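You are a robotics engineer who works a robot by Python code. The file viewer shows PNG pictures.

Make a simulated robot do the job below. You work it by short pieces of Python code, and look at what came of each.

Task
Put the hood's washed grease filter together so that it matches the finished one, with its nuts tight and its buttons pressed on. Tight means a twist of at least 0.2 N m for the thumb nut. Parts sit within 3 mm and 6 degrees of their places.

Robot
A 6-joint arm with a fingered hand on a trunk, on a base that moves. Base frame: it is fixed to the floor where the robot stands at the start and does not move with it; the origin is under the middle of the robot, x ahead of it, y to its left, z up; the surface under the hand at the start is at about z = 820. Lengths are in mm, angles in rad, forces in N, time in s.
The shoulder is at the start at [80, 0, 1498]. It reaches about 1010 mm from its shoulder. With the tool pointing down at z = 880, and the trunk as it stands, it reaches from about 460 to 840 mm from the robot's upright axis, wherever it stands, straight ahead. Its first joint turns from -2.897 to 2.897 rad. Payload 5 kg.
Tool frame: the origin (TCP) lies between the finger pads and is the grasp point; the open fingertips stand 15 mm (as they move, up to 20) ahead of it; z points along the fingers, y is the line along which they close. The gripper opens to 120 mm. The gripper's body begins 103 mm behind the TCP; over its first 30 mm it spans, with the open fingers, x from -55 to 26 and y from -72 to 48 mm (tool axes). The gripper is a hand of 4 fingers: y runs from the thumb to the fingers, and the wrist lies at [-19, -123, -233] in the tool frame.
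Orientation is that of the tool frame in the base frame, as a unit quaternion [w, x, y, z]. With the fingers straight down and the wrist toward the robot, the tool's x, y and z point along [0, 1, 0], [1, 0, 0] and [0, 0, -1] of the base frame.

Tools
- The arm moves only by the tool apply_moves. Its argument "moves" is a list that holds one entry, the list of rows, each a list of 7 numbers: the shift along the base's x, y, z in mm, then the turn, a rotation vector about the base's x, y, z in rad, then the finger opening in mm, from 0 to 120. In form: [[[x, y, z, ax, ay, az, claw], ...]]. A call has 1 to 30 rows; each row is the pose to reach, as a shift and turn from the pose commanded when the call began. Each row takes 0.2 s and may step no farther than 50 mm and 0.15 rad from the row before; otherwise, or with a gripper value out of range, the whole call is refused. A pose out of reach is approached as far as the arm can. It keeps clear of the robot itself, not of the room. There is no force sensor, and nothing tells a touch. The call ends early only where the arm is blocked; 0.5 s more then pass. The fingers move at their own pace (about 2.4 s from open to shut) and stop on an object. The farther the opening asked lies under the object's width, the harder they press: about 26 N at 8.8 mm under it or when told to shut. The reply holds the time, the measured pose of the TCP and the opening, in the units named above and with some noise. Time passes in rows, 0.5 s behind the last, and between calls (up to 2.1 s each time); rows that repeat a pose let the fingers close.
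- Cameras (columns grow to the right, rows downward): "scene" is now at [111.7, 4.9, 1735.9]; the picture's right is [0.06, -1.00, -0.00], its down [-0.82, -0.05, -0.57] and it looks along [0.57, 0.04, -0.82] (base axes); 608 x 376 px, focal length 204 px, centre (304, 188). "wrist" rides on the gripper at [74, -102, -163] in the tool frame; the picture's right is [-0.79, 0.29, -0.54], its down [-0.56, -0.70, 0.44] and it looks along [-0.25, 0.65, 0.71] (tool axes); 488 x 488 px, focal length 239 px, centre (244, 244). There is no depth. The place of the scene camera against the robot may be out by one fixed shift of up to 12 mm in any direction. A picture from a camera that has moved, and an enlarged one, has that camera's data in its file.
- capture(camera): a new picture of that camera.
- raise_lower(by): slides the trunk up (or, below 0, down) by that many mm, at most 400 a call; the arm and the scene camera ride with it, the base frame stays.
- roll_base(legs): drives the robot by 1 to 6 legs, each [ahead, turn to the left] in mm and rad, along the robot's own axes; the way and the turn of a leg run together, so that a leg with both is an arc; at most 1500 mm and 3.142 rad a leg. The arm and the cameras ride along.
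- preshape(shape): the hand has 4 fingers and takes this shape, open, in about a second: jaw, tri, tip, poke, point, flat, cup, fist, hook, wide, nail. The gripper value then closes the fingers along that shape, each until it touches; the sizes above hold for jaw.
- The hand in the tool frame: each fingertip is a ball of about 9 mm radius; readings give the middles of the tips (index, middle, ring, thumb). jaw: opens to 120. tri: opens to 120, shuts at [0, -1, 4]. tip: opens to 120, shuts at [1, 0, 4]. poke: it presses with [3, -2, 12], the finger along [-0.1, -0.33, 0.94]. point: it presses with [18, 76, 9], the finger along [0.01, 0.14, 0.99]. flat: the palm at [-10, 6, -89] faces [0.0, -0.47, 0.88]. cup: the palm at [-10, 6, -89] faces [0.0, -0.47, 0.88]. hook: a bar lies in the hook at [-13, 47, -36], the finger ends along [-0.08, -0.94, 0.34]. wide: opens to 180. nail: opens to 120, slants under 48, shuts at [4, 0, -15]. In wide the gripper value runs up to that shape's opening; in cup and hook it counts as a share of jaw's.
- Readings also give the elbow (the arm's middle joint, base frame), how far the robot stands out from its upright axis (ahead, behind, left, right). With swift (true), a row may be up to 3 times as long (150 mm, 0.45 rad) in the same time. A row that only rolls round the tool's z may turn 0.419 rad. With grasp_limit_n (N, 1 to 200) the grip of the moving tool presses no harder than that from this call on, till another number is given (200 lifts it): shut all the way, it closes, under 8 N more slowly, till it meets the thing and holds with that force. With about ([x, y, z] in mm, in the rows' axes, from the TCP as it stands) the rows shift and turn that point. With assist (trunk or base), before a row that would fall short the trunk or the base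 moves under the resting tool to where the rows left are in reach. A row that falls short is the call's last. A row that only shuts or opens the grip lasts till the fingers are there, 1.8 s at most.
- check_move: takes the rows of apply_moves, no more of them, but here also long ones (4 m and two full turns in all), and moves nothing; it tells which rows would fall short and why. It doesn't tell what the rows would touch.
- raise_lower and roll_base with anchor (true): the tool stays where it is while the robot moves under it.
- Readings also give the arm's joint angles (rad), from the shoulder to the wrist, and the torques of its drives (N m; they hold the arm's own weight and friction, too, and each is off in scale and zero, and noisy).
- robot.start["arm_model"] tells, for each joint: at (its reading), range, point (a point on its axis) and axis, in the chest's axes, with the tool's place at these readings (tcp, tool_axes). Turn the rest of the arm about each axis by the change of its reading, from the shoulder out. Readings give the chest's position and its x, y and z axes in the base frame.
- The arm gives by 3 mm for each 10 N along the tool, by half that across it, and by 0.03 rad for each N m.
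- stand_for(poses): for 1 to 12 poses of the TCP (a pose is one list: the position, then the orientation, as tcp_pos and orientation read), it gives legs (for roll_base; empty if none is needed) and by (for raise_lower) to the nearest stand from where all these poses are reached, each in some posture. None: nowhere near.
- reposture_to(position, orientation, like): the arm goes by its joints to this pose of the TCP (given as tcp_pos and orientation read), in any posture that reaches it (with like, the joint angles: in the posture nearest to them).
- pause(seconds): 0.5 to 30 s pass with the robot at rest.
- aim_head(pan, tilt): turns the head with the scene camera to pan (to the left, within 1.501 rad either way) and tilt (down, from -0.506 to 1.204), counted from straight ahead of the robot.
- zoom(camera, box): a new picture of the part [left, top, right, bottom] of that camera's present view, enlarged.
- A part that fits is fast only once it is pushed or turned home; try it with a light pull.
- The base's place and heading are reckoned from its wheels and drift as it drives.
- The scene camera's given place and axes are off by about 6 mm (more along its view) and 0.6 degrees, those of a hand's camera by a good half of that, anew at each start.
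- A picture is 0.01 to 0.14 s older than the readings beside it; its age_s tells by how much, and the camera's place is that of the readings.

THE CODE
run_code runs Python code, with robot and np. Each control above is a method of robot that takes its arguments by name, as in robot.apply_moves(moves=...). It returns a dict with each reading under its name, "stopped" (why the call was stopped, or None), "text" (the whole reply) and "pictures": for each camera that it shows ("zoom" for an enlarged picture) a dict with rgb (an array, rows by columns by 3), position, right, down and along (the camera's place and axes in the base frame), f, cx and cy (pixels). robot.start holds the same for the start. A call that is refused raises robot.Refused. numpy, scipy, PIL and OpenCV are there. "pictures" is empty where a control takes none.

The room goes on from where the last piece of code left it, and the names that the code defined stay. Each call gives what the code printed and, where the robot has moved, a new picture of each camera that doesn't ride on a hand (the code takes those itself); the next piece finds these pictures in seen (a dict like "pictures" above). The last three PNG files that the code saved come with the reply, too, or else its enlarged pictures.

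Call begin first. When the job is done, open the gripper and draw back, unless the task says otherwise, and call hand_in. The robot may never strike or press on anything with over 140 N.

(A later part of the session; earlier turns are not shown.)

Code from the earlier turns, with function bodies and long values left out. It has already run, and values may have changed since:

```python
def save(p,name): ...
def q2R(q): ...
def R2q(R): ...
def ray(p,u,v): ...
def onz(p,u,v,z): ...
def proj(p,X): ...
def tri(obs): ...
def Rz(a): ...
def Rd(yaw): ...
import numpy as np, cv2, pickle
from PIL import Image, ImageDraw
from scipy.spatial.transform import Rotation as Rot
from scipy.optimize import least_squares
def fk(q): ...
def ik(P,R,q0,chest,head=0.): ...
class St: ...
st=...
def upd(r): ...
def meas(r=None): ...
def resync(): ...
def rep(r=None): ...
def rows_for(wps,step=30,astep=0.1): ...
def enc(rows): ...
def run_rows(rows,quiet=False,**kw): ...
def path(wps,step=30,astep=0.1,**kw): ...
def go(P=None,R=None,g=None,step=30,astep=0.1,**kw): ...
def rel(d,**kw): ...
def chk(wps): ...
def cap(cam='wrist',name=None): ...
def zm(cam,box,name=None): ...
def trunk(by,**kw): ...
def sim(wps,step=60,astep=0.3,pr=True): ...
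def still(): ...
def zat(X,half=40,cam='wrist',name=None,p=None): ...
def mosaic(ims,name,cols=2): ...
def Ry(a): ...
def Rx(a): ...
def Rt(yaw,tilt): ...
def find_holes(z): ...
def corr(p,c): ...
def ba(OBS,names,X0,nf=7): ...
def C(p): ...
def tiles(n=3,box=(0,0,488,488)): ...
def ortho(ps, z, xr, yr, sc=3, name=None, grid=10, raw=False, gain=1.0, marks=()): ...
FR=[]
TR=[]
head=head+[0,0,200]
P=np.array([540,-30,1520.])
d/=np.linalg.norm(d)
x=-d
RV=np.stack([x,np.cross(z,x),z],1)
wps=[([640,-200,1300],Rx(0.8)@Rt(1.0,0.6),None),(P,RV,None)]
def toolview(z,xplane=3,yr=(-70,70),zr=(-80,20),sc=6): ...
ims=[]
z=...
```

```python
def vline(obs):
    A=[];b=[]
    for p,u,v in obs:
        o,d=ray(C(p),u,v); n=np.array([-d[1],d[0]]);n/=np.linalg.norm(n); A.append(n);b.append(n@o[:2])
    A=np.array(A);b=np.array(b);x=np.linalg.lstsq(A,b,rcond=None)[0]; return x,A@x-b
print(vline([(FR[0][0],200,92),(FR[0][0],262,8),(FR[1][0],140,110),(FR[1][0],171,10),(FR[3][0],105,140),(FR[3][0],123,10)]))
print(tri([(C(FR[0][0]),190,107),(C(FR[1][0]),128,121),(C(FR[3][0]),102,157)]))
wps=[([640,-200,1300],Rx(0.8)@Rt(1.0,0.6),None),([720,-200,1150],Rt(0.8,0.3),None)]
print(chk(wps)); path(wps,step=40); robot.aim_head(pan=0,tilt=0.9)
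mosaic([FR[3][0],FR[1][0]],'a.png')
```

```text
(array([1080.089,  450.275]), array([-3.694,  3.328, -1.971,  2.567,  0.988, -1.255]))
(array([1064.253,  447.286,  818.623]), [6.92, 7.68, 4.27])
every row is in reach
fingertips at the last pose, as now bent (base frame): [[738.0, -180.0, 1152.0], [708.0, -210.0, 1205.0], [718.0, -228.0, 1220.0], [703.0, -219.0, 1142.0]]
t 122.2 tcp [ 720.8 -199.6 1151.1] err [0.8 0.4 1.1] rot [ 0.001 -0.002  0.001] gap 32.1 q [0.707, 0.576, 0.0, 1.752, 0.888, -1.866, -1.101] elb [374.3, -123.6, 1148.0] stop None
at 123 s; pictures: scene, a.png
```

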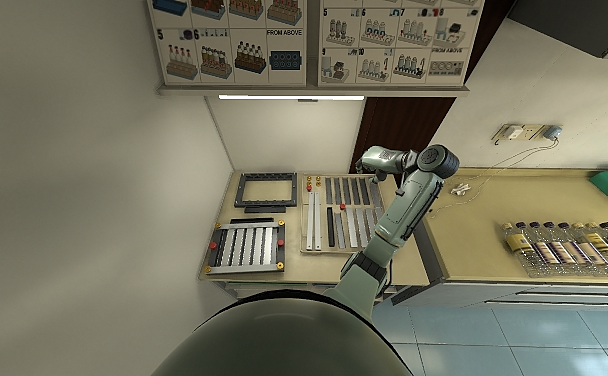

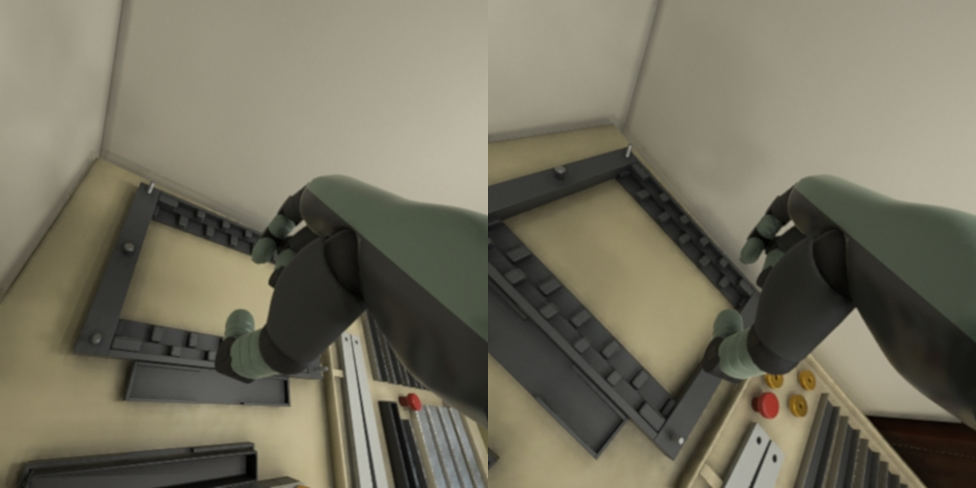

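```python
src5=r'''
def feas(P,R,hs=range(1100,1561,50),base=None):
    ch=np.array(st.last['chest position'],float); hd=st.last['robot x, y, heading'][2]
    if base is not None: ch[:2]=base[:2]; hd=base[2] if len(base)>2 else 0.
    out=[]
    for h in hs:
        ch[2]=h; best=None
        yaw=np.arctan2(R[1,1],R[0,1])
        q,e,pts=ik(P,R,[0.2,0.7,0,1.3,0.4*np.sign(yaw),-1.5,-yaw],ch,hd)
        if e<0.05 and q[3]>0.25 and abs(q[5])<1.97: out.append((h,int(pts[3][2]),round(q[3],1)))
    return out
def fs(o): return (o[0],o[-1]) if o else None
'''
open('lib.py','a').write(src5); exec(src5)
h=np.pi/2
for nm,P,yaw in [('nearlow',(668,-143,846),h),('seat333',(911,333,856),h),('seat247',(911,247,856),h),('far1',(900,-107,846),h),('far1-',(900,-107,846),-h),('far5-',(895,-299,846),-h),('seat247-',(911,247,856),-h),('seat117-',(911,117,856),-h),('up1',(680,-197,846),h),('up1-',(680,-197,846),-h),('up4-',(676,-341,846),-h),('up5-',(884,-347,846),-h)]:
    for t in (0.15,0.35):
        print(nm,t,fs(feas(P,Rt(yaw,t))))
```

```text
nearlow 0.15 ((1400, 1056, np.float64(1.3)), (1550, 1231, np.float64(0.6)))
nearlow 0.35 ((1350, 989, np.float64(1.5)), (1550, 1197, np.float64(0.9)))
seat333 0.15 ((1100, 1013, np.float64(0.6)), (1200, 1081, np.float64(0.5)))
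seat333 0.35 ((1100, 941, np.float64(1.0)), (1350, 1141, np.float64(0.6)))
seat247 0.15 ((1100, 985, np.float64(0.8)), (1300, 1158, np.float64(0.4)))
seat247 0.35 ((1100, 924, np.float64(1.1)), (1400, 1181, np.float64(0.5)))
far1 0.15 None
far1 0.35 ((1100, 964, np.float64(0.9)), (1300, 1137, np.float64(0.4)))
far1- 0.15 ((1100, 912, np.float64(1.2)), (1400, 1166, np.float64(0.5)))
far1- 0.35 ((1100, 867, np.float64(1.4)), (1450, 1169, np.float64(0.6)))
far5- 0.15 ((1100, 943, np.float64(1.0)), (1350, 1166, np.float64(0.4)))
far5- 0.35 ((1100, 893, np.float64(1.2)), (1400, 1149, np.float64(0.6)))
seat247- 0.15 None
seat247- 0.35 ((1100, 963, np.float64(0.9)), (1300, 1143, np.float64(0.4)))
seat117- 0.15 ((1150, 987, np.float64(0.9)), (1300, 1111, np.float64(0.6)))
seat117- 0.35 ((1100, 906, np.float64(1.2)), (1400, 1162, np.float64(0.5)))
up1 0.15 ((1400, 1085, np.float64(1.1)), (1500, 1208, np.float64(0.6)))
up1 0.35 ((1350, 1012, np.float64(1.4)), (1550, 1245, np.float64(0.5)))
up1- 0.15 ((1250, 881, np.float64(1.9)), (1550, 1162, np.float64(1.2)))
up1- 0.35 ((1200, 826, np.float64(2.1)), (1550, 1150, np.float64(1.3)))
up4- 0.15 ((1150, 837, np.float64(1.8)), (1550, 1187, np.float64(1.0)))
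up4- 0.35 ((1100, 788, np.float64(2.0)), (1550, 1169, np.float64(1.1)))
up5- 0.15 ((1100, 951, np.float64(0.9)), (1300, 1107, np.float64(0.6)))
up5- 0.35 ((1100, 900, np.float64(1.2)), (1400, 1167, np.float64(0.5)))
at 123 s; pictures: none, as the robot has not moved
```

```python
src6=r'''
from scipy.ndimage import map_coordinates
HANDPOLY=np.array([[232,225],[280,185],[315,165],[488,200],[488,440],[370,320],[290,385],[215,392],[196,360],[205,300],[240,275]],np.float32)
def prep(p):
    if 'lg' not in p: p['lg']=cv2.GaussianBlur(np.log(p['rgb'].astype(np.float32)+12),(0,0),max(0.8,p['f']/238.7*0.35))
    return p['lg']
def edge_fit(ps,model,x0,search=(3,2,1.2,0.8),ds=2.0,prior=None,mask=HANDPOLY,thr=0.08,verbose=True):
    x=np.array(x0,float); x0=x.copy(); qs=[(C(p),prep(p)) for p in ps]
    E=np.array(model(x)); ei=[];tt=[]
    for i,(a,b) in enumerate(E):
        n=max(2,int(np.linalg.norm(b-a)/ds)); ei+=[i]*n; tt+=list((np.arange(n)+.5)/n)
    ei=np.array(ei);tt=np.array(tt)[:,None]
    def pts(x):
        E=np.array(model(x)); return E[ei,0]*(1-tt)+E[ei,1]*tt,E[ei,1]-E[ei,0]
    for s in search:
        X,T=pts(x); M=[]
        for q,lg in qs:
            dist=(X-q['position'])@q['along']; uv=proj(q,X); tn=proj(q,X+T*1e-3)-uv; tn/=np.linalg.norm(tn,axis=1)[:,None]+1e-12
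            nr=np.stack([-tn[:,1],tn[:,0]],1); ppm=q['f']/dist; h,w=lg.shape[:2]; mg=s*ppm+3
            ok=(dist>30)&(uv[:,0]>mg)&(uv[:,0]<w-mg)&(uv[:,1]>mg)&(uv[:,1]<h-mg)
            if mask is not None:
                full=(uv-[q['cx'],q['cy']])/q['f']*238.7+244
                for i in np.where(ok)[0]:
                    if cv2.pointPolygonTest(mask,(float(full[i,0]),float(full[i,1])),False)>=0: ok[i]=False
            idx=np.where(ok)[0]
            if not len(idx): continue
            o=np.linspace(-s-0.3,s+0.3,int(2*(s+.3)/0.1)+1); dd=o[1]-o[0]
            prof=0
            for a in (-0.6,0,0.6):
                c=uv[idx,None]+(nr[idx,None]*o[None,:,None]+tn[idx,None]*a)*ppm[idx,None,None]-0.5
                prof=prof+np.stack([map_coordinates(lg[...,k],[c[...,1],c[...,0]],order=1,mode='nearest') for k in range(3)],-1)/3
            g=np.linalg.norm(np.gradient(prof,dd,axis=1),axis=2)/np.sqrt(3)
            k=np.argmax(g*np.exp(-0.5*(o/(1.2*s))**2),1); gm=g[np.arange(len(k)),k]
            good=(k>2)&(k<len(o)-3)&(gm>thr)
            i2=idx[good]; M.append((q,i2,uv[i2]+nr[i2]*(o[k[good]]*ppm[i2])[:,None],nr[i2],ppm[i2],np.minimum(1,gm[good]/0.4)))
        def f(x):
            X,_=pts(x); r=[((proj(q,X[i])-t)*n).sum(1)/pp*w/0.25 for q,i,t,n,pp,w in M]
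            return np.concatenate(r)
        def f2(x):
            r=f(x); r=np.sign(r)*np.sqrt(np.log1p(r*r))
            return np.r_[r,(x-x0)/prior] if prior is not None else r
        sol=least_squares(f2,x,x_scale='jac',max_nfev=30); x=sol.x
    r=f(x)*0.25
    if verbose: print('fit n',len(r),'med|r|',np.median(np.abs(r)).round(2))
    return x
def place(E,x,y,yaw): return np.array(E,float)@Rz(yaw).T+[x,y,0]
def rect(x0,x1,y0,y1,z): return [[(x0,y0,z),(x1,y0,z)],[(x1,y0,z),(x1,y1,z)],[(x1,y1,z),(x0,y1,z)],[(x0,y1,z),(x0,y0,z)]]
def overlay(out,cam,E,z,xr,yr,sc,col=(255,0,0)):
    o=C(cam)['position']
    for a,b in np.array(E,float):
        pp=[]
        for X in (a,b):
            Y=o+(X-o)*(z-o[2])/(X[2]-o[2]); pp.append((int(((yr[1]-Y[1])*sc-.5)*16),int(((xr[1]-Y[0])*sc-.5)*16)))
        cv2.line(out,pp[0],pp[1],col,1,cv2.LINE_AA,4)
    return out
def show(ps,z,xr,yr,sc=4,E=(),name=None,gain=1.3,grid=10):
    out=ortho(ps,z,xr,yr,sc,None,grid,gain=gain)
    if len(E): overlay(out,ps[0],E,z,xr,yr,sc)
    if name: Image.fromarray(out).save(name)
    return out
'''
open('lib.py','a').write(src6); exec(src6)
def frame_model_full(x):
    cx,cy,yaw,zt,ox,oy,ix,iy,lx,zl=x
    E=rect(-ox,ox,-oy,oy,zt)+rect(-ix,ix,-iy,iy,zt)+[[(-lx,-iy+15,zl),(-lx,iy-15,zl)]]
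    return place(E,cx,cy,yaw)
x0=[911.3,225.5,0.005,848.3,109,159,103,131.5,69.5,828.6]
xf=edge_fit(sum([f[1:] for f in FR],[]),frame_model_full,x0,search=(2,1.2,0.8)); print(xf)
for f in FR:
    print(edge_fit(f[1:],lambda x:frame_model_full(np.r_[x,xf[3:]]),xf[:3],search=(2,1.2,0.8)))
```

```text
fit n 2388 med|r| 0.09
[910.627 224.921   0.005 848.328 108.876 158.877 102.794 131.751  69.159 828.607]
fit n 967 med|r| 0.06
[910.735 224.894   0.004]
fit n 571 med|r| 0.09
[910.908 224.516   0.006]
fit n 435 med|r| 0.07
[910.564 224.927   0.005]
fit n 466 med|r| 0.1
[910.007 225.482   0.003]
at 123 s; pictures: none, as the robot has not moved
```

```python
FX=xf[:3].copy()
def teeth_model(x):
    p,w,zu,zl,xl0,xl1=x;E=[]
    for sgn in (1,-1):
        for k in (-1.5,-.5,.5,1.5):
            for s_ in (-1,1): E.append([(sgn*93,k*p+s_*w/2,zu),(sgn*101,k*p+s_*w/2,zu)])
        for k in (-2,-1,0,1,2):
            for s_ in (-1,1): E.append([(sgn*77,k*p+s_*w/2,zl),(sgn*88,k*p+s_*w/2,zl)])
    return place(E,*FX)
xt=edge_fit(sum([f[1:] for f in FR],[]),teeth_model,[43.3,11,847.5,836.5,0,0],search=(1.5,1,0.8),thr=0.04,prior=np.array([1,1,1,1,1,1.]));print(xt)
def baf_edges(L,W,z,up,h=12.):
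    E=[[(-L/2,s*W/2,z),(L/2,s*W/2,z)] for s in (-1,1)]
    if up: E+=[[(s*L/2,-W/2+3,z-h+1),(s*L/2,W/2-3,z-h+1)] for s in (-1,1)]
    else: E+=[[(s*L/2,-W/2,z),(s*L/2,W/2,z)] for s in (-1,1)]
    return E
def lowrow(x):
    L,W,z,h,yaw=x[:5]
    return np.concatenate([place(baf_edges(L,W,z,True,h),x[5+2*i],x[6+2*i],yaw) for i in range(5)])
x0=[177,28,842.5,12,-0.033]+sum([[901-1.6*i,-108.3-47.8*i] for i in range(5)],[])
xl=edge_fit(sum([f[1:] for f in TR],[]),lowrow,x0,search=(2,1.2,0.8),ds=2);print(xl)
def uprow(x):
    L,W,z,yaw=x[:4]
    return np.concatenate([place(baf_edges(L,W,z,False),x[4+2*i],x[5+2*i],yaw) for i in range(5)])
x0=[203,29,842.5,-0.033]+sum([[680-1.6*i,-196-47.8*i] for i in range(4)],[])+[882,-348]
xu=edge_fit(sum([f[1:] for f in TR],[]),uprow,x0,search=(2,1.2,0.8),ds=2);print(xu)
show(TR[1],842,(770,1010),(-370,-80),4,np.concatenate([lowrow(xl),uprow(xu)]),'a.png');
```

```text
fit n 376 med|r| 0.1
[ 43.933  11.805 847.505 837.656   0.      0.   ]
fit n 2247 med|r| 0.14
[ 176.078   27.679  839.649    6.7     -0.033  899.459 -107.1    897.69  -155.3    896.083 -203.738  894.358 -251.867  892.133 -300.169]
fit n 1291 med|r| 0.15
[ 203.978   29.982  839.483   -0.034  679.211 -194.918  677.525 -243.52   675.868 -291.792  674.295 -339.956  883.537 -350.458]
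at 123 s; pictures: a.png
```

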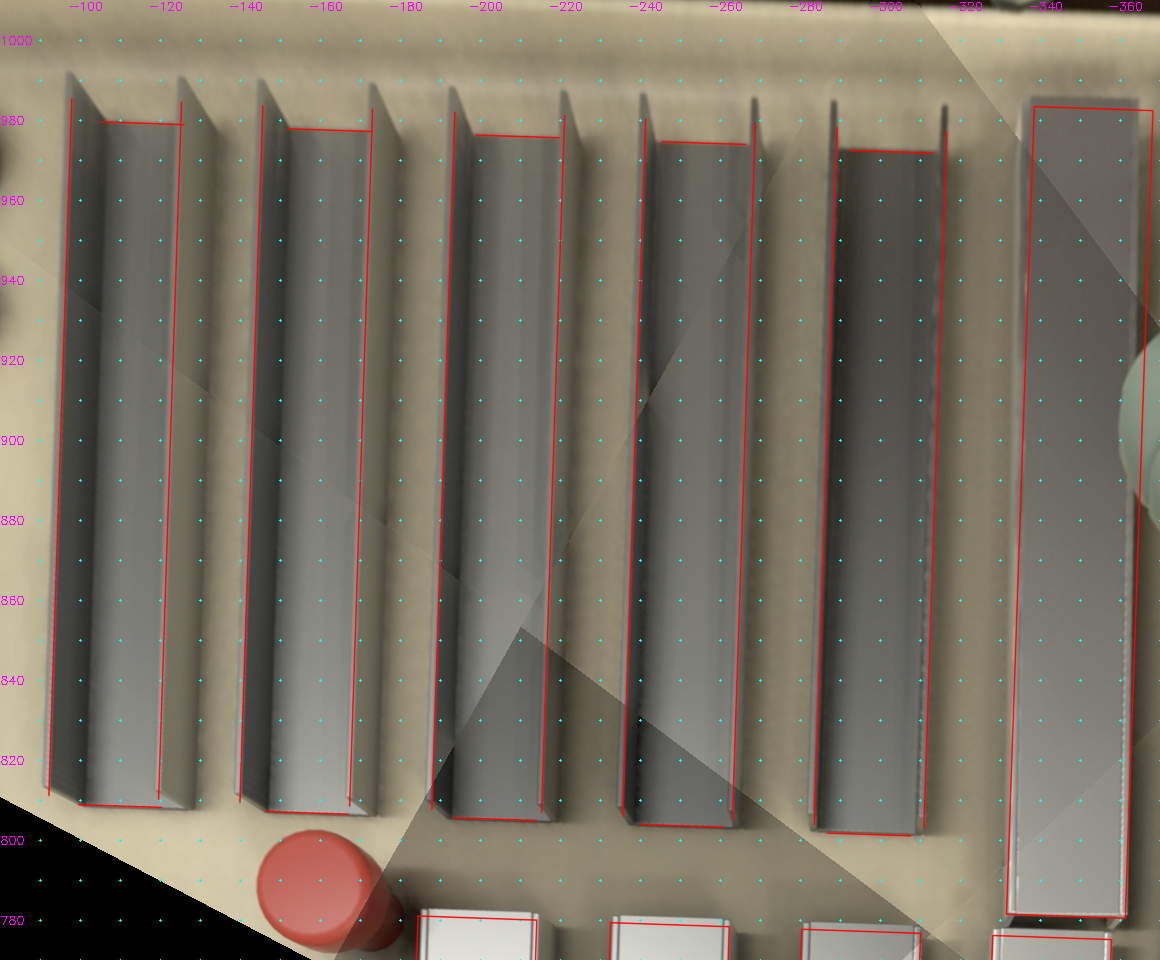

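```python
trunk(-60)
wps=[([700,-200,980],Rt(0.6,0.1),None)]
print(chk(wps)); path(wps,step=40,quiet=True); still(); A1=[cap()]+tiles(3)
wps=[([668,-143,910],Rt(h,0.3),36)]
print(chk(wps)); path(wps,step=40); still(); A2=[cap()]+tiles(3)
for A in (A1,A2): print(C(A[0])['position'])
mosaic([show(A,842,(560,800),(-220,-70),4) for A in (A1,A2)],'a.png'); save(A2[0],'b.png')
```

```text
chest [102.0, 41.9, 1407.2] None
t 124.7 tcp [ 720.2 -201.2 1092.1] err [0. 0. 0.] rot [0. 0. 0.] gap 32.1 q [0.709, 0.578, 0.0, 1.749, 0.888, -1.866, -1.103] elb [377.4, -124.0, 1084.3] stop None
every row is in reach
fingertips at the last pose, as now bent (base frame): [[721.0, -183.0, 976.0], [697.0, -210.0, 1034.0], [705.0, -231.0, 1046.0], [678.0, -214.0, 973.0]]
every row is in reach
fingertips at the last pose, as now bent (base frame): [[668.0, -116.0, 904.0], [662.0, -146.0, 965.0], [680.0, -150.0, 982.0], [669.0, -169.0, 905.0]]
t 128.6 tcp [ 667.8 -140.9  908.4] err [-0.2  2.1 -1.6] rot [ 0.004 -0.001  0.001] gap 33.9 q [0.613, 0.422, 0.0, 1.511, 0.766, -1.998, -1.977] elb [348.2, -74.7, 1053.2] stop None
[ 558.765 -196.558 1128.931]
[ 550.21 -245.62 1043.22]
at 129 s; pictures: scene, a.png, b.png
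```

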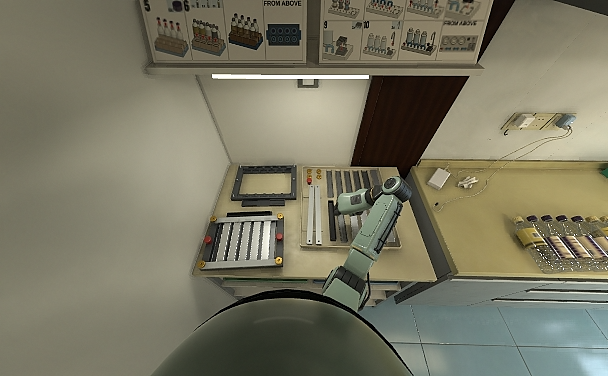

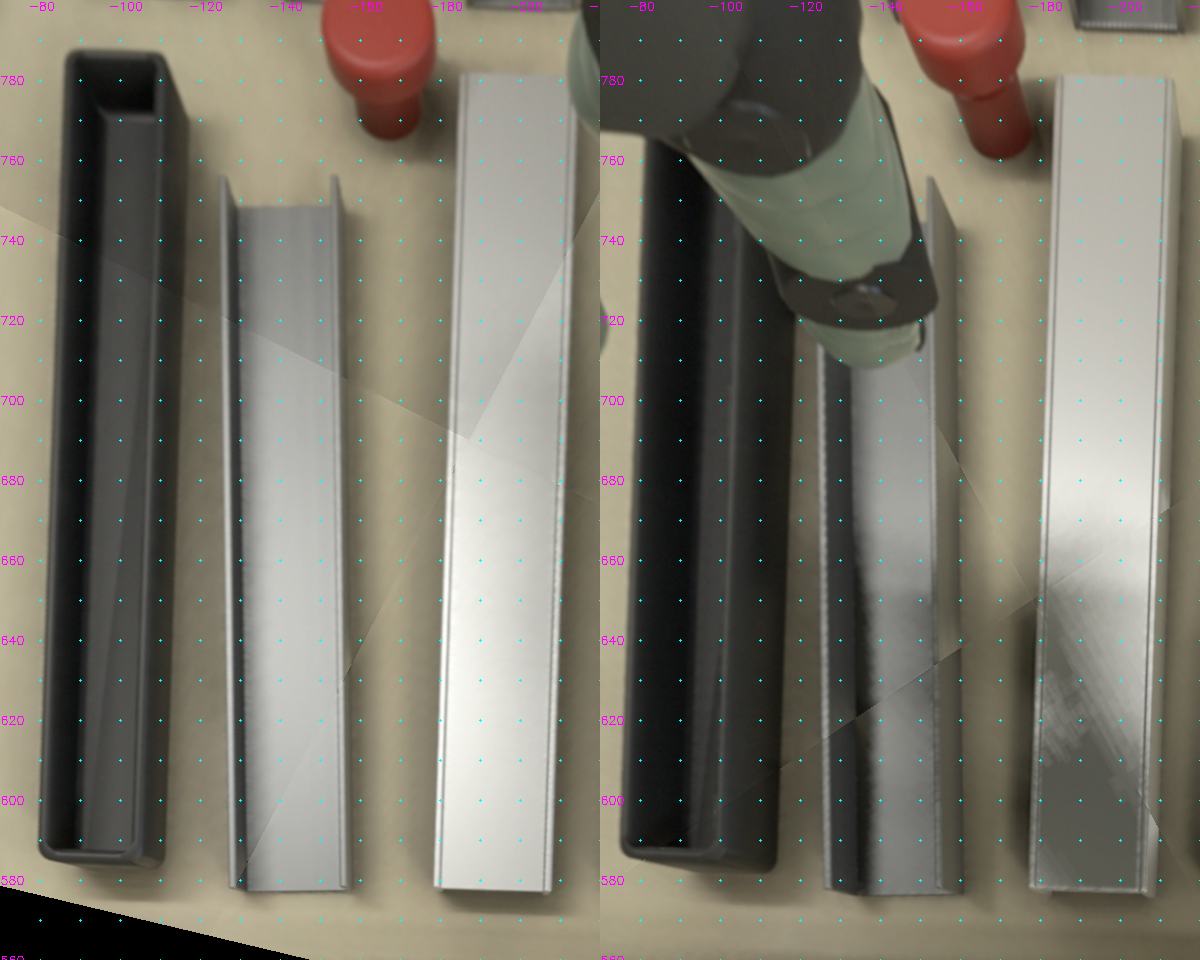

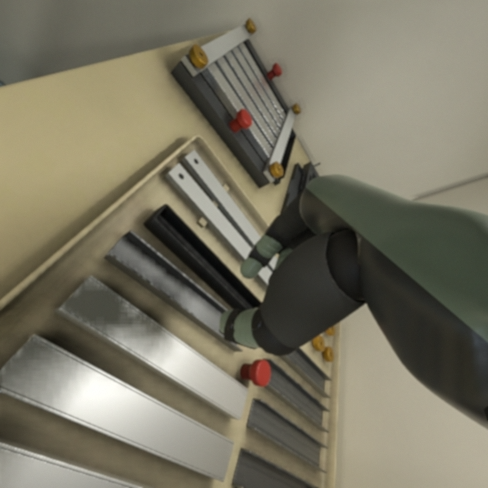

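```python
mosaic([show(A,849,(570,800),(-135,-65),5,gain=2.0) for A in (A1,A2,TR[2],TR[0])],'a.png',4)
ims=[show(f,837,(755,815),(110,340),5,gain=1.8) for f in FR]
mosaic(ims,'b.png',1)
```

```text
at 129 s; pictures: a.png, b.png
```

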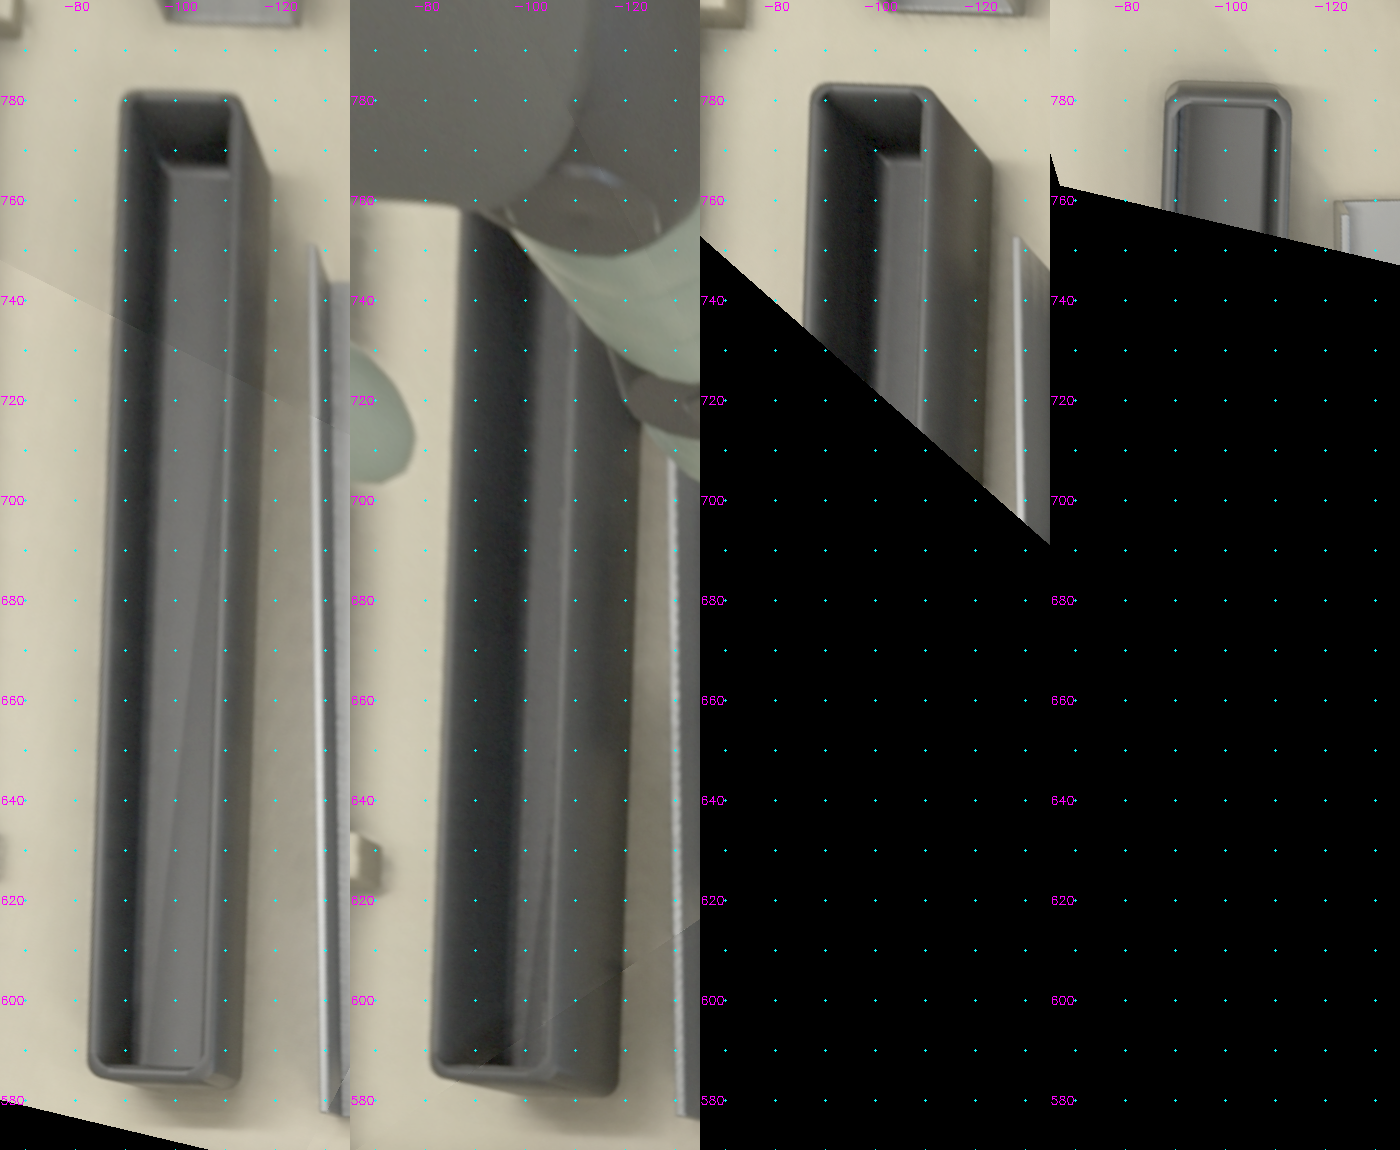

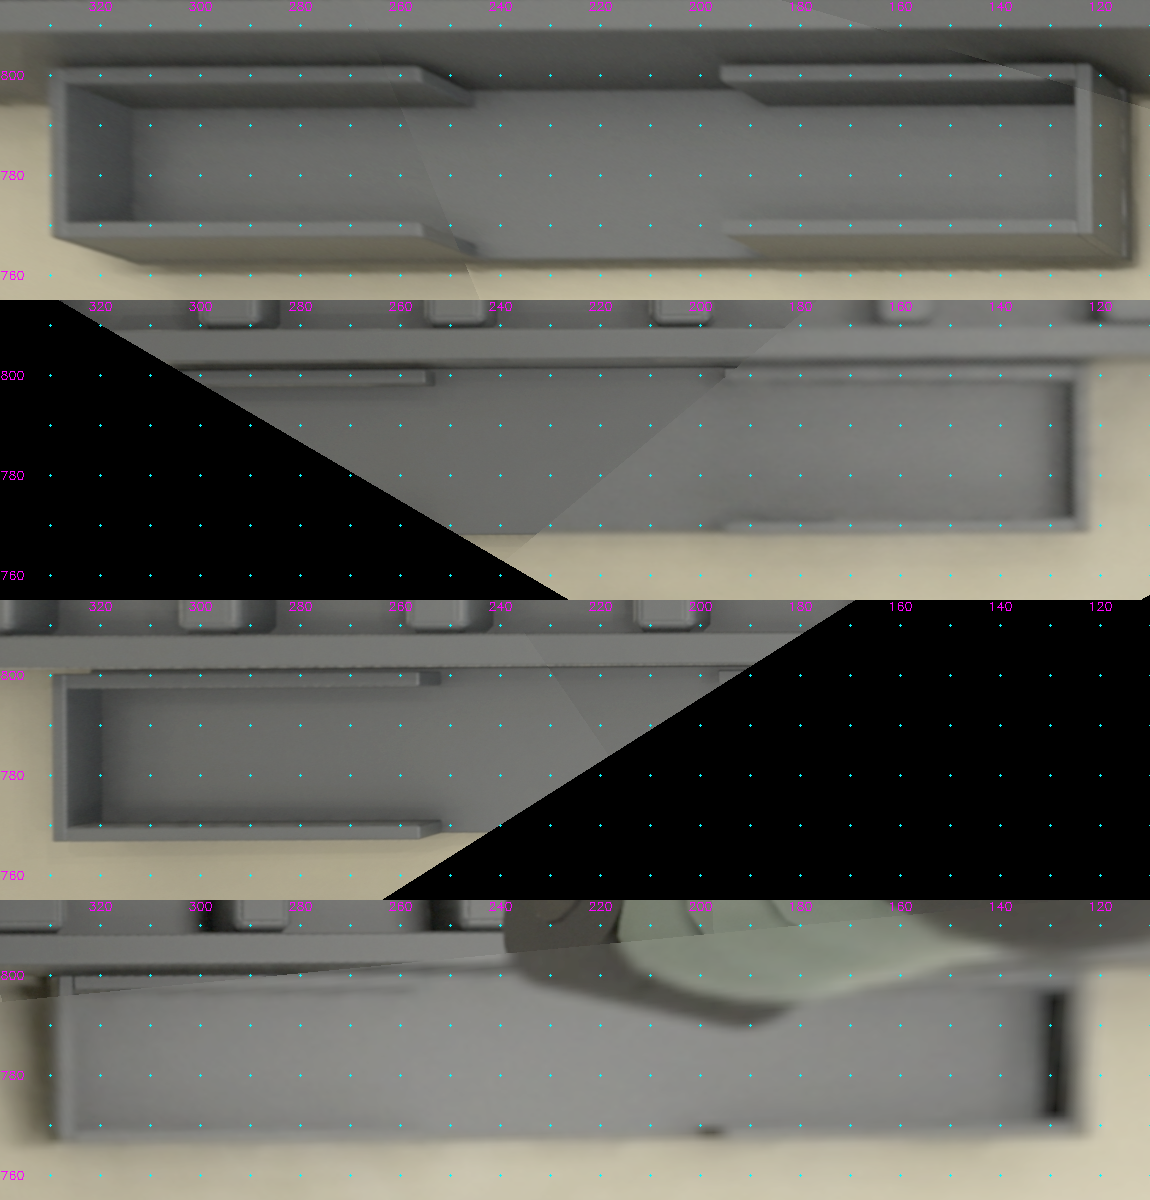

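```python
src7=r'''
def fine(P,R,g=None,tol=0.3,n=5,step=30,pr=True,keep=True,**kw):
    P=np.array(P,float)
    if keep and getattr(st,'des',None) is not None and np.linalg.norm(st.des[0]-st.P)<4 and np.linalg.norm(st.des[0]-P)<60:
        go(P+(st.P-st.des[0]),st.R@st.des[1].T@R,g,step=step,quiet=True,**kw)
    else: go(P,R,g,step=step,quiet=True,**kw)
    for i in range(n):
        Pm,Rm=meas(); e=P-Pm; er=Rot.from_matrix(R@Rm.T).as_rotvec()
        if np.linalg.norm(e)<tol and np.linalg.norm(er)<0.003: break
        if np.linalg.norm(st.P+e-P)>6: print('!! large offset',st.P-P,e); break
        go(st.P+0.8*e,Rot.from_rotvec(0.8*er).as_matrix()@st.R,quiet=True)
    st.des=(P,R)
    Pm,Rm=meas()
    if pr: print('fine',i,'at',Pm,'err',Pm-P,Rot.from_matrix(Rm@R.T).as_rotvec(),'cmd-des',st.P-P,'gap',st.last['finger_gap'])
def grip(g,n=3,**kw):
    r=path([(None,None,g)]*n,quiet=True,**kw); print('gap',r['finger_gap'],'tips',r['fingertips'][0],r['fingertips'][3],'tcp',r['tcp_pos']); return r
def safe(wps,step=40,**kw):
    t=chk(wps)
    if not t.startswith('every'): print(t); sim(wps,100,0.4); raise RuntimeError('not in reach')
    return path(wps,step=step,quiet=True,**kw)
def snap(n=3):
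    still(); p=cap(); p['tcp']=meas(); return [p]+tiles(n)
def RR(yaw,t,dyaw=0.): return Rz(dyaw)@Rt(yaw,t)
'''
open('lib.py','a').write(src7); exec(src7)
Rc=RR(-h,0.0,-0.032)
safe([([700,-143,940],Rt(1.0,0.3),None),([720,-120,940],Rt(0,0.2),None),([700,-100,910],Rt(-1.0,0.1),None),([683.2,-97.2,885],Rc,28)])
rep()
fine([683.2,-97.2,885],Rc)
B1=snap(); print(C(B1[0])['position'])
mosaic([show(B1,849.3,(570,800),(-140,-40),4,gain=2.0)],'a.png',1); save(B1[0],'b.png')
```

```text
would fall short: row 10 (row 10: joint 5 at its end (1 is at the shoulder); short by 7.0 mm and 2.915 rad; another posture of the arm reaches the last pose; with assist the robot looks for a place from which the rows are in reach)
fingertips at the last pose, as now bent (base frame): [[682.0, -123.0, 879.0], [672.0, -92.0, 939.0], [650.0, -87.0, 950.0], [684.0, -68.0, 880.0]]
[ 684. -143.  925.] [ 0.64  0.39  0.    1.58  0.83 -1.87 -1.72] 0.0 elb [ 336.  -71. 1046.] wr [ 600. -266. 1143.]
[ 700. -143.  940.] [ 0.64  0.35  0.    1.66  0.84 -1.73 -1.46] 0.0 elb [ 323.  -63. 1038.] wr [ 583. -257. 1148.]
[ 707. -135.  940.] [ 0.61  0.27  0.    1.77  0.75 -1.56 -1.15] 0.0 elb [ 300.  -40. 1025.] wr [ 563. -224. 1143.]
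[ 713. -128.  940.] [ 0.55  0.19  0.    1.87  0.58 -1.41 -0.81] 0.0 elb [ 281.  -18. 1015.] wr [ 553. -184. 1142.]
[ 720. -120.  940.] [ 0.46  0.15  0.    1.94  0.35 -1.31 -0.41] 0.0 elb [ 270.   -1. 1010.] wr [ 553. -139. 1144.]
[ 713. -113.  930.] [ 0.34  0.1   0.    1.98  0.04 -1.28  0.01] 0.0 elb [ 257.   16. 1006.] wr [ 554.  -89. 1139.]
[ 707. -107.  920.] [ 0.22  0.1   0.    1.97 -0.26 -1.35  0.44] 0.0 elb [ 259.   25. 1006.] wr [ 568.  -43. 1136.]
[ 700. -100.  910.] [ 0.12  0.14  0.    1.91 -0.47 -1.52  0.8 ] 0.0 elb [ 278.   31. 1010.] wr [ 594.   -7. 1134.]
[692. -99. 898.] [ 0.06  0.21  0.    1.8  -0.62 -1.69  1.08] 0.0 elb [ 305.   35. 1017.] wr [ 629.   16. 1127.]
[683. -97. 885.] [ 0.03  0.3   0.    1.65 -0.68 -1.87  1.34] 0.0 elb [ 337.   37. 1029.] wr [ 668.   26. 1118.]
Traceback (most recent call last):
  File "code39", line 27, in <module>
    safe([([700,-143,940],Rt(1.0,0.3),None),([720,-120,940],Rt(0,0.2),None),([700,-100,910],Rt(-1.0,0.1),None),([683.2,-97.2,885],Rc,28)])
    ~~~~^^^^^^^^^^^^^^^^^^^^^^^^^^^^^^^^^^^^^^^^^^^^^^^^^^^^^^^^^^^^^^^^^^^^^^^^^^^^^^^^^^^^^^^^^^^^^^^^^^^^^^^^^^^^^^^^^^^^^^^^^^^^^^^^^^
RuntimeError: not in reach
at 129 s; pictures: scene
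```

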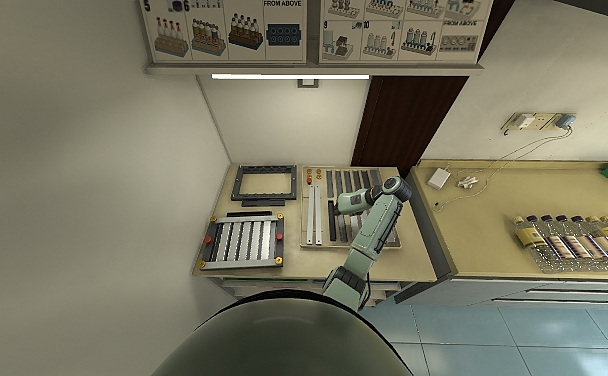

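```python
src8=r'''
def ok_path(wps):
    q=np.array(st.last['joint angles']);chest=np.array(st.last['chest position']);hd=st.last['robot x, y, heading'][2]
    bad=[]
    for P,R,g in rows_for(wps,40,0.2):
        q,e,pts=ik(P,R,q,chest,hd)
        cam=P+R@[74,-102,-163]
        if e>0.3 or (pts[3][2]<915 and pts[3][0]>370) or pts[5][1]>400 or cam[1]>420 or cam[0]>1020 or q[3]<0.15 or abs(q[5])>2.003:
            bad.append((P.round(0),q.round(2),round(e,1),pts[3].round(0),pts[5].round(0),cam.round(0)))
    return bad
def safe(wps,step=40,**kw):
    bad=ok_path(wps)
    if bad:
        for b in bad[:5]: print(b)
        raise RuntimeError('path not ok')
    return path(wps,step=step,quiet=True,**kw)
'''
open('lib.py','a').write(src8); exec(src8)
safe([([700,-143,940],Rt(1.0,0.3),None),([720,-120,940],Rt(0,0.2),None),([700,-100,910],Rt(-1.0,0.1),None),([683.2,-97.2,885],Rc,28)])
rep()
fine([683.2,-97.2,885],Rc)
B1=snap(); print(C(B1[0])['position'])
mosaic([show(B1,849.3,(570,800),(-140,-40),4,gain=2.0)],'a.png',1); save(B1[0],'b.png')
```

```text
t 136.9 tcp [683.2 -95.6 883.9] err [ 0.   1.6 -1.1] rot [-0.008 -0.002  0.   ] gap 25.0 q [0.026, 0.297, 0.0, 1.644, -0.688, -1.866, 1.347] elb [334.8, 33.8, 1029.3] stop None
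fine 4 at [684.  -95.9 883.7] err [ 0.8  1.3 -1.3] [0.004 0.006 0.   ] cmd-des [ 1.04 -1.36  1.52] gap 25.0
[ 760.527    3.044 1048.693]
at 140 s; pictures: scene, a.png, b.png
```

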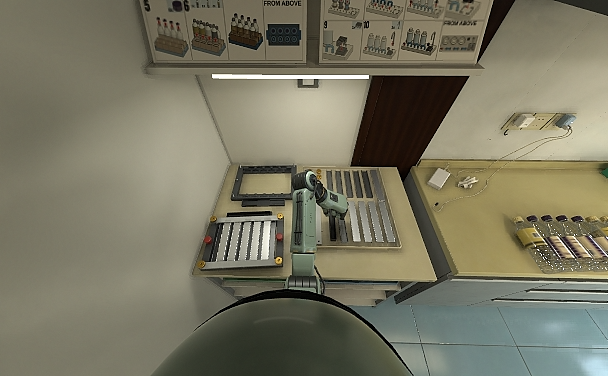

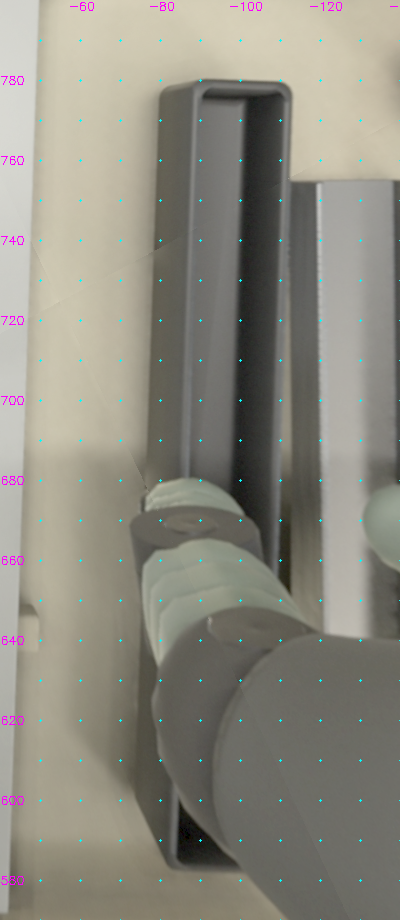

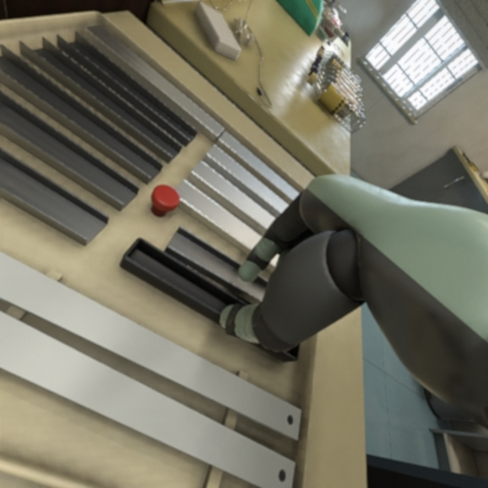

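```python
def log(tag):
    Pm,Rm=meas(); print(tag,'cmd',st.P.round(2),'meas',Pm,'err',(Pm-st.P).round(1),Rot.from_matrix(Rm@st.R.T).as_rotvec(),st.last['joint angles'],st.last['chest position'])
log('now')
for k in range(2): upd(robot.pause(seconds=1)); log('pause')
for k in range(5): rel([0,-0.6,0],quiet=True); log('y-')
for k in range(5): rel([0,0.6,0],quiet=True); log('y+')
for k in range(4): rel([0,0,0.7],quiet=True); log('z+')
for k in range(4): rel([0,0,-0.7],quiet=True); log('z-')
```

```text
now cmd [684.24 -98.56 886.52] meas [684.  -95.9 883.9] err [-0.2  2.7 -2.6] [ 0.     0.003 -0.005] [0.031, 0.304, 0.0, 1.641, -0.679, -1.871, 1.337] [102.1, 42.0, 1407.2]
pause cmd [684.24 -98.56 886.52] meas [683.8 -95.8 883.9] err [-0.4  2.8 -2.6] [ 0.     0.003 -0.005] [0.031, 0.304, 0.0, 1.641, -0.679, -1.871, 1.337] [102.1, 42.1, 1407.2]
pause cmd [684.24 -98.56 886.52] meas [683.8 -95.8 884. ] err [-0.4  2.8 -2.5] [ 0.     0.003 -0.005] [0.031, 0.304, 0.0, 1.641, -0.679, -1.871, 1.337] [102.0, 42.1, 1407.2]
y- cmd [684.24 -99.16 886.52] meas [682.9 -97.1 886.4] err [-1.3  2.1 -0.1] [ 0.     0.003 -0.005] [0.035, 0.304, 0.0, 1.642, -0.679, -1.873, 1.333] [102.0, 42.1, 1407.3]
y- cmd [684.24 -99.76 886.52] meas [683.7 -99.1 885.8] err [-0.5  0.7 -0.7] [ 0.     0.003 -0.005] [0.037, 0.304, 0.0, 1.641, -0.679, -1.871, 1.332] [102.0, 42.1, 1407.2]
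y- cmd [ 684.24 -100.36  886.52] meas [683.8 -99.1 885.8] err [-0.4  1.3 -0.7] [ 0.     0.003 -0.005] [0.037, 0.304, 0.0, 1.641, -0.679, -1.871, 1.332] [102.0, 42.1, 1407.2]
y- cmd [ 684.24 -100.96  886.52] meas [683.4 -98.9 885.8] err [-0.8  2.1 -0.7] [ 0.     0.003 -0.005] [0.038, 0.304, 0.0, 1.641, -0.679, -1.869, 1.33] [102.0, 42.1, 1407.2]
y- cmd [ 684.24 -101.56  886.52] meas [ 685.3 -102.4  884.9] err [ 1.1 -0.8 -1.6] [ 0.     0.003 -0.005] [0.04, 0.304, 0.0, 1.641, -0.677, -1.868, 1.33] [102.0, 42.1, 1407.2]
y+ cmd [ 684.24 -100.96  886.52] meas [684.4 -98.7 885.8] err [ 0.2  2.3 -0.7] [ 0.     0.003 -0.005] [0.038, 0.305, 0.0, 1.642, -0.679, -1.871, 1.328] [102.0, 42.1, 1407.3]
y+ cmd [ 684.24 -100.36  886.52] meas [684.1 -98.8 885.2] err [-0.1  1.6 -1.3] [ 0.     0.003 -0.005] [0.037, 0.305, 0.0, 1.642, -0.679, -1.871, 1.33] [102.0, 42.1, 1407.2]
y+ cmd [684.24 -99.76 886.52] meas [684.1 -98.8 885.2] err [-0.1  1.  -1.3] [ 0.     0.003 -0.005] [0.037, 0.305, 0.0, 1.642, -0.679, -1.871, 1.33] [102.0, 42.1, 1407.2]
y+ cmd [684.24 -99.16 886.52] meas [684.9 -97.5 886.4] err [ 0.7  1.7 -0.1] [ 0.     0.003 -0.005] [0.035, 0.305, 0.0, 1.642, -0.679, -1.873, 1.332] [102.0, 42.1, 1407.2]
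y+ cmd [684.24 -98.56 886.52] meas [683.9 -97.9 885. ] err [-0.3  0.7 -1.5] [ 0.     0.003 -0.005] [0.033, 0.302, 0.0, 1.644, -0.681, -1.874, 1.333] [102.0, 42.1, 1407.2]
z+ cmd [684.24 -98.56 887.22] meas [682.9 -96.2 886.9] err [-1.3  2.4 -0.3] [ 0.     0.003 -0.005] [0.033, 0.304, 0.0, 1.646, -0.681, -1.876, 1.332] [102.0, 42.1, 1407.3]
z+ cmd [684.24 -98.56 887.92] meas [683.  -96.3 886.9] err [-1.2  2.3 -1. ] [ 0.     0.003 -0.005] [0.033, 0.304, 0.0, 1.646, -0.681, -1.876, 1.332] [102.1, 42.1, 1407.2]
z+ cmd [684.24 -98.56 888.62] meas [683.4 -97.4 886.9] err [-0.8  1.2 -1.7] [ 0.     0.003 -0.005] [0.033, 0.304, 0.0, 1.648, -0.681, -1.878, 1.33] [102.0, 42.1, 1407.3]
z+ cmd [684.24 -98.56 889.32] meas [683.7 -97.3 888.4] err [-0.5  1.3 -0.9] [ 0.     0.003 -0.005] [0.035, 0.305, 0.0, 1.649, -0.681, -1.88, 1.326] [102.0, 42.1, 1407.3]
z- cmd [684.24 -98.56 888.62] meas [684.8 -96.6 888.3] err [ 0.6  2.  -0.3] [ 0.     0.003 -0.005] [0.033, 0.304, 0.0, 1.648, -0.681, -1.878, 1.33] [102.0, 42.1, 1407.2]
z- cmd [684.24 -98.56 887.92] meas [683.9 -96.5 885.4] err [-0.3  2.1 -2.5] [ 0.     0.003 -0.005] [0.033, 0.304, 0.0, 1.644, -0.681, -1.874, 1.332] [102.0, 42.1, 1407.2]
z- cmd [684.24 -98.56 887.22] meas [683.9 -96.5 885.5] err [-0.3  2.1 -1.7] [ 0.     0.003 -0.005] [0.033, 0.304, 0.0, 1.644, -0.681, -1.874, 1.332] [102.0, 42.1, 1407.2]
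z- cmd [684.24 -98.56 886.52] meas [683.7 -96.8 885.1] err [-0.5  1.8 -1.4] [ 0.     0.003 -0.005] [0.033, 0.304, 0.0, 1.642, -0.679, -1.873, 1.333] [102.1, 42.1, 1407.2]
at 150 s; pictures: scene
```

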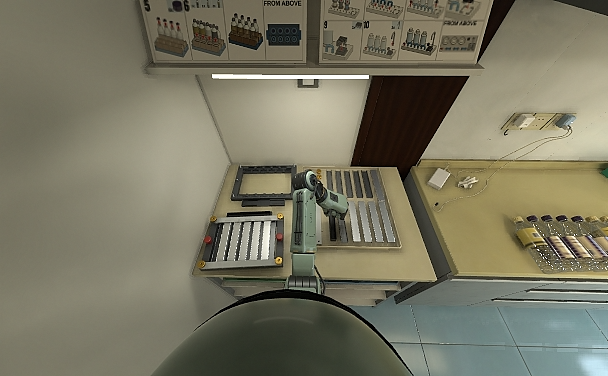

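```python
def hole_pos(X):
    z=zat(X,40); hs=find_holes(z); pr=proj(C(z),X)
    hh=min(hs,key=lambda q:np.hypot(q[0]-pr[0],q[1]-pr[1])); return z,hh
H4=np.array([578.,-33,843]); zs=[]
P0=st.P.copy()
for k,d in enumerate([(0,0,0),(0,-.6,0),(0,-1.2,0),(0,-1.8,0),(0,-2.4,0),(0,-1.8,0),(0,-1.2,0),(0,-.6,0),(0,0,0),(.6,0,0),(1.2,0,0),(1.8,0,0),(1.2,0,0),(.6,0,0),(0,0,0)]):
    go(P0+d,quiet=True); z,hh=hole_pos(H4); zs.append((z,hh))
    Pm,Rm=meas()
    z0=zs[0][0]; zz=dict(z)
    for key in ('position','right','down','along'): zz[key]=z0[key]
    true=-(onz(C(zz),hh[0],hh[1],843)-onz(C(z0),zs[0][1][0],zs[0][1][1],843))
    print(d,'read',(Pm-P0).round(1),'cam',(z['position']-z0['position']).round(1),'true',true[:2].round(2),'hole',onz(C(z),hh[0],hh[1],843)[:2].round(1),z['along'].round(4).tolist())
```

```text
(0, 0, 0) read [-0.5  1.8 -1.4] cam [0. 0. 0.] true [-0. -0.] hole [580.  -31.4] [-0.2785, -0.6429, -0.7135]
(0, -0.6, 0) read [-0.1  0.7 -1.6] cam [ 0.  -1.7  0.7] true [ 0.1  -1.03] hole [579.5 -32. ] [-0.2777, -0.6421, -0.7145]
(0, -1.2, 0) read [ 0.3  0.3 -1. ] cam [ 0.3 -1.4  0.5] true [-0.52 -1.23] hole [581.3 -32. ] [-0.2754, -0.6437, -0.714]
(0, -1.8, 0) read [-0.6 -0.8 -1. ] cam [-0.1 -3.8  1.1] true [-0.48 -2.28] hole [579.4 -32.6] [-0.2789, -0.6415, -0.7146]
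(0, -2.4, 0) read [-1.4 -1.2 -1.5] cam [-0.9 -2.4  0.9] true [-1.29 -2.33] hole [579.8 -31.5] [-0.2782, -0.6428, -0.7137]
(0, -1.8, 0) read [-1.4 -1.2 -1.6] cam [-0.8 -2.5  0.9] true [-1.28 -2.41] hole [579.9 -31.5] [-0.2783, -0.6428, -0.7137]
(0, -1.2, 0) read [-1.5 -1.2 -1.6] cam [-0.8 -2.4  0.9] true [-1.35 -2.38] hole [579.9 -31.5] [-0.2784, -0.6428, -0.7137]
(0, -0.6, 0) read [-0.3  0.4 -0.7] cam [-0.6 -1.4 -0.9] true [-0.11 -1.39] hole [580.4 -31. ] [-0.2788, -0.6422, -0.714]
(0, 0, 0) read [ 0.6  0.3 -0.3] cam [-1.8 -1.  -0.2] true [ 0.09 -0.37] hole [578.9 -32.2] [-0.2762, -0.6429, -0.7144]
(0.6, 0, 0) read [ 0.6  0.3 -0.3] cam [-1.8 -1.  -0.3] true [ 0.06 -0.37] hole [578.9 -32.1] [-0.2764, -0.6429, -0.7144]
(1.2, 0, 0) read [ 0.7  1.7 -1.5] cam [ 0.8 -0.5  0.9] true [ 1.29 -0.37] hole [578.8 -32. ] [-0.2772, -0.6432, -0.7138]
(1.8, 0, 0) read [ 0.7  1.7 -1.5] cam [ 0.7 -0.6  0.9] true [ 1.22 -0.41] hole [578.8 -32. ] [-0.2771, -0.6432, -0.7139]
(1.2, 0, 0) read [ 0.7  1.7 -1.5] cam [ 0.7 -0.6  0.9] true [ 1.29 -0.39] hole [578.7 -32. ] [-0.2771, -0.6432, -0.7139]
(0.6, 0, 0) read [ 0.9  0.9 -1.8] cam [ 0.9 -0.4  1.2] true [ 0.29 -0.37] hole [579.5 -31.9] [-0.2782, -0.6436, -0.713]
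(0, 0, 0) read [ 0.6  1.9 -1. ] cam [-0.1  1.5 -0.1] true [0.42 0.62] hole [579.8 -30.3] [-0.2781, -0.6425, -0.714]
at 156 s; pictures: scene, 440_zoom.png, 443_zoom.png, 446_zoom.png
```

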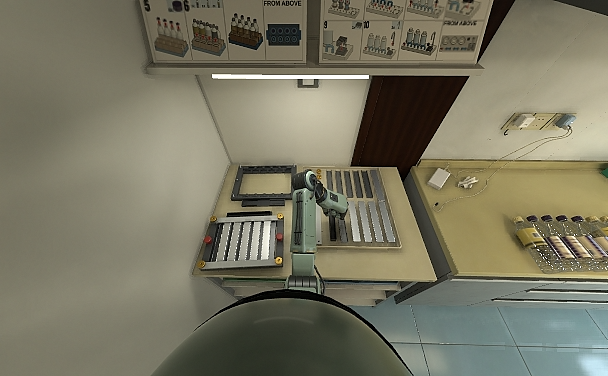

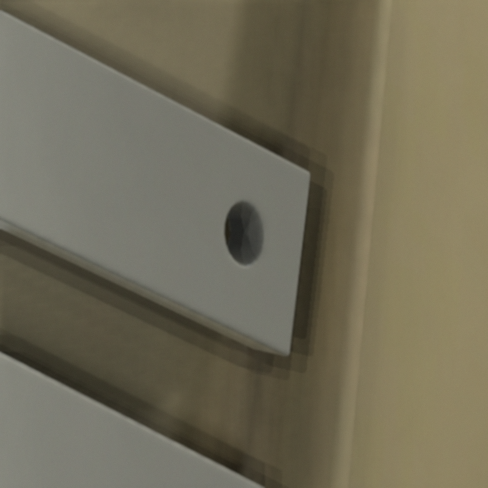

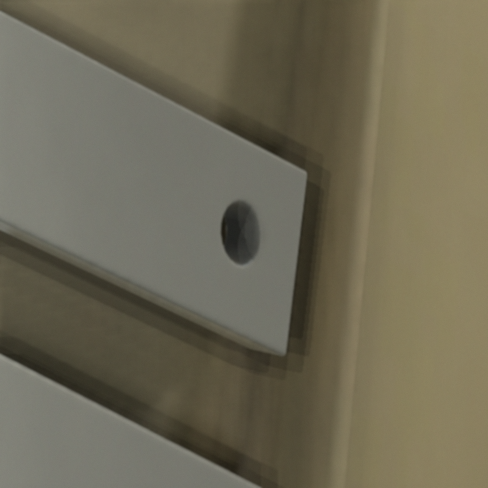

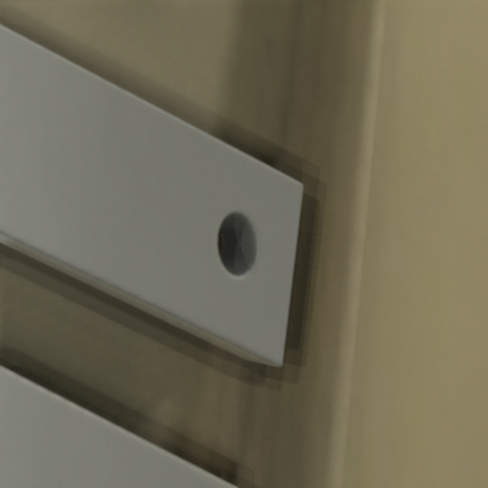

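```python
src9=r'''
def fine(P,R,g=None,step=30,pr=True,gains=(0.6,0.4),**kw):
    P=np.array(P,float)
    if getattr(st,'des',None) is not None and np.linalg.norm(st.des[0]-st.P)<5 and np.linalg.norm(st.des[0]-P)<80:
        go(P+(st.P-st.des[0]),st.R@st.des[1].T@R,g,step=step,quiet=True,**kw)
    else: go(P,R,g,step=step,quiet=True,**kw)
    for k in gains:
        Pm,Rm=meas(); e=P-Pm; er=Rot.from_matrix(R@Rm.T).as_rotvec()
        if np.linalg.norm(e)<1.0 and np.linalg.norm(er)<0.004: break
        if np.linalg.norm(st.P+k*e-P)>5: print('!! large offset',st.P-P,e); break
        go(st.P+k*e,Rot.from_rotvec(k*er).as_matrix()@st.R,quiet=True)
    st.des=(P,R)
    Pm,Rm=meas()
    if pr: print('at',Pm,'err',(Pm-P).round(1),Rot.from_matrix(Rm@R.T).as_rotvec(),'cmd-des',(st.P-P).round(1),'gap',st.last['finger_gap'])
def mv(d,dyaw=0.,step=8,g=None,**kw):
    fine(st.des[0]+np.array(d,float),Rz(dyaw)@st.des[1],g,step=step,gains=(),**kw)
'''
open('lib.py','a').write(src9); exec(src9)
grip(36);grip(30)
fine([682.3,-95.9,872],Rc,step=10)
mv([0,0,-16],step=4)
z1=zm('wrist',[170,220,330,380])
grip(0,grasp_limit_n=6)
z2=zm('wrist',[170,220,330,380])
mosaic([z1,z2],'a.png')
```

```text
gap 31.3 tips [0.1, 26.1, 5.2] [0.5, -28.4, 3.7] tcp [684.7, -96.8, 885.4]
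gap 28.1 tips [0.3, 24.3, 5.3] [0.1, -25.1, 4.1] tcp [684.7, -96.8, 885.4]
at [683.5 -95.3 871.1] err [ 1.2  0.6 -0.9] [ 0.004 -0.004  0.   ] cmd-des [ 0.4 -2.1  1.1] gap 28.1
at [680.6 -95.7 856.6] err [-1.7  0.2  0.6] [ 0.002 -0.004  0.   ] cmd-des [ 0.4 -2.1  1.1] gap 28.1
gap 14.3 tips [1.2, 10.8, 3.5] [0.1, -13.4, 1.7] tcp [681.7, -96.1, 859.4]
at 167 s; pictures: scene, a.png
```

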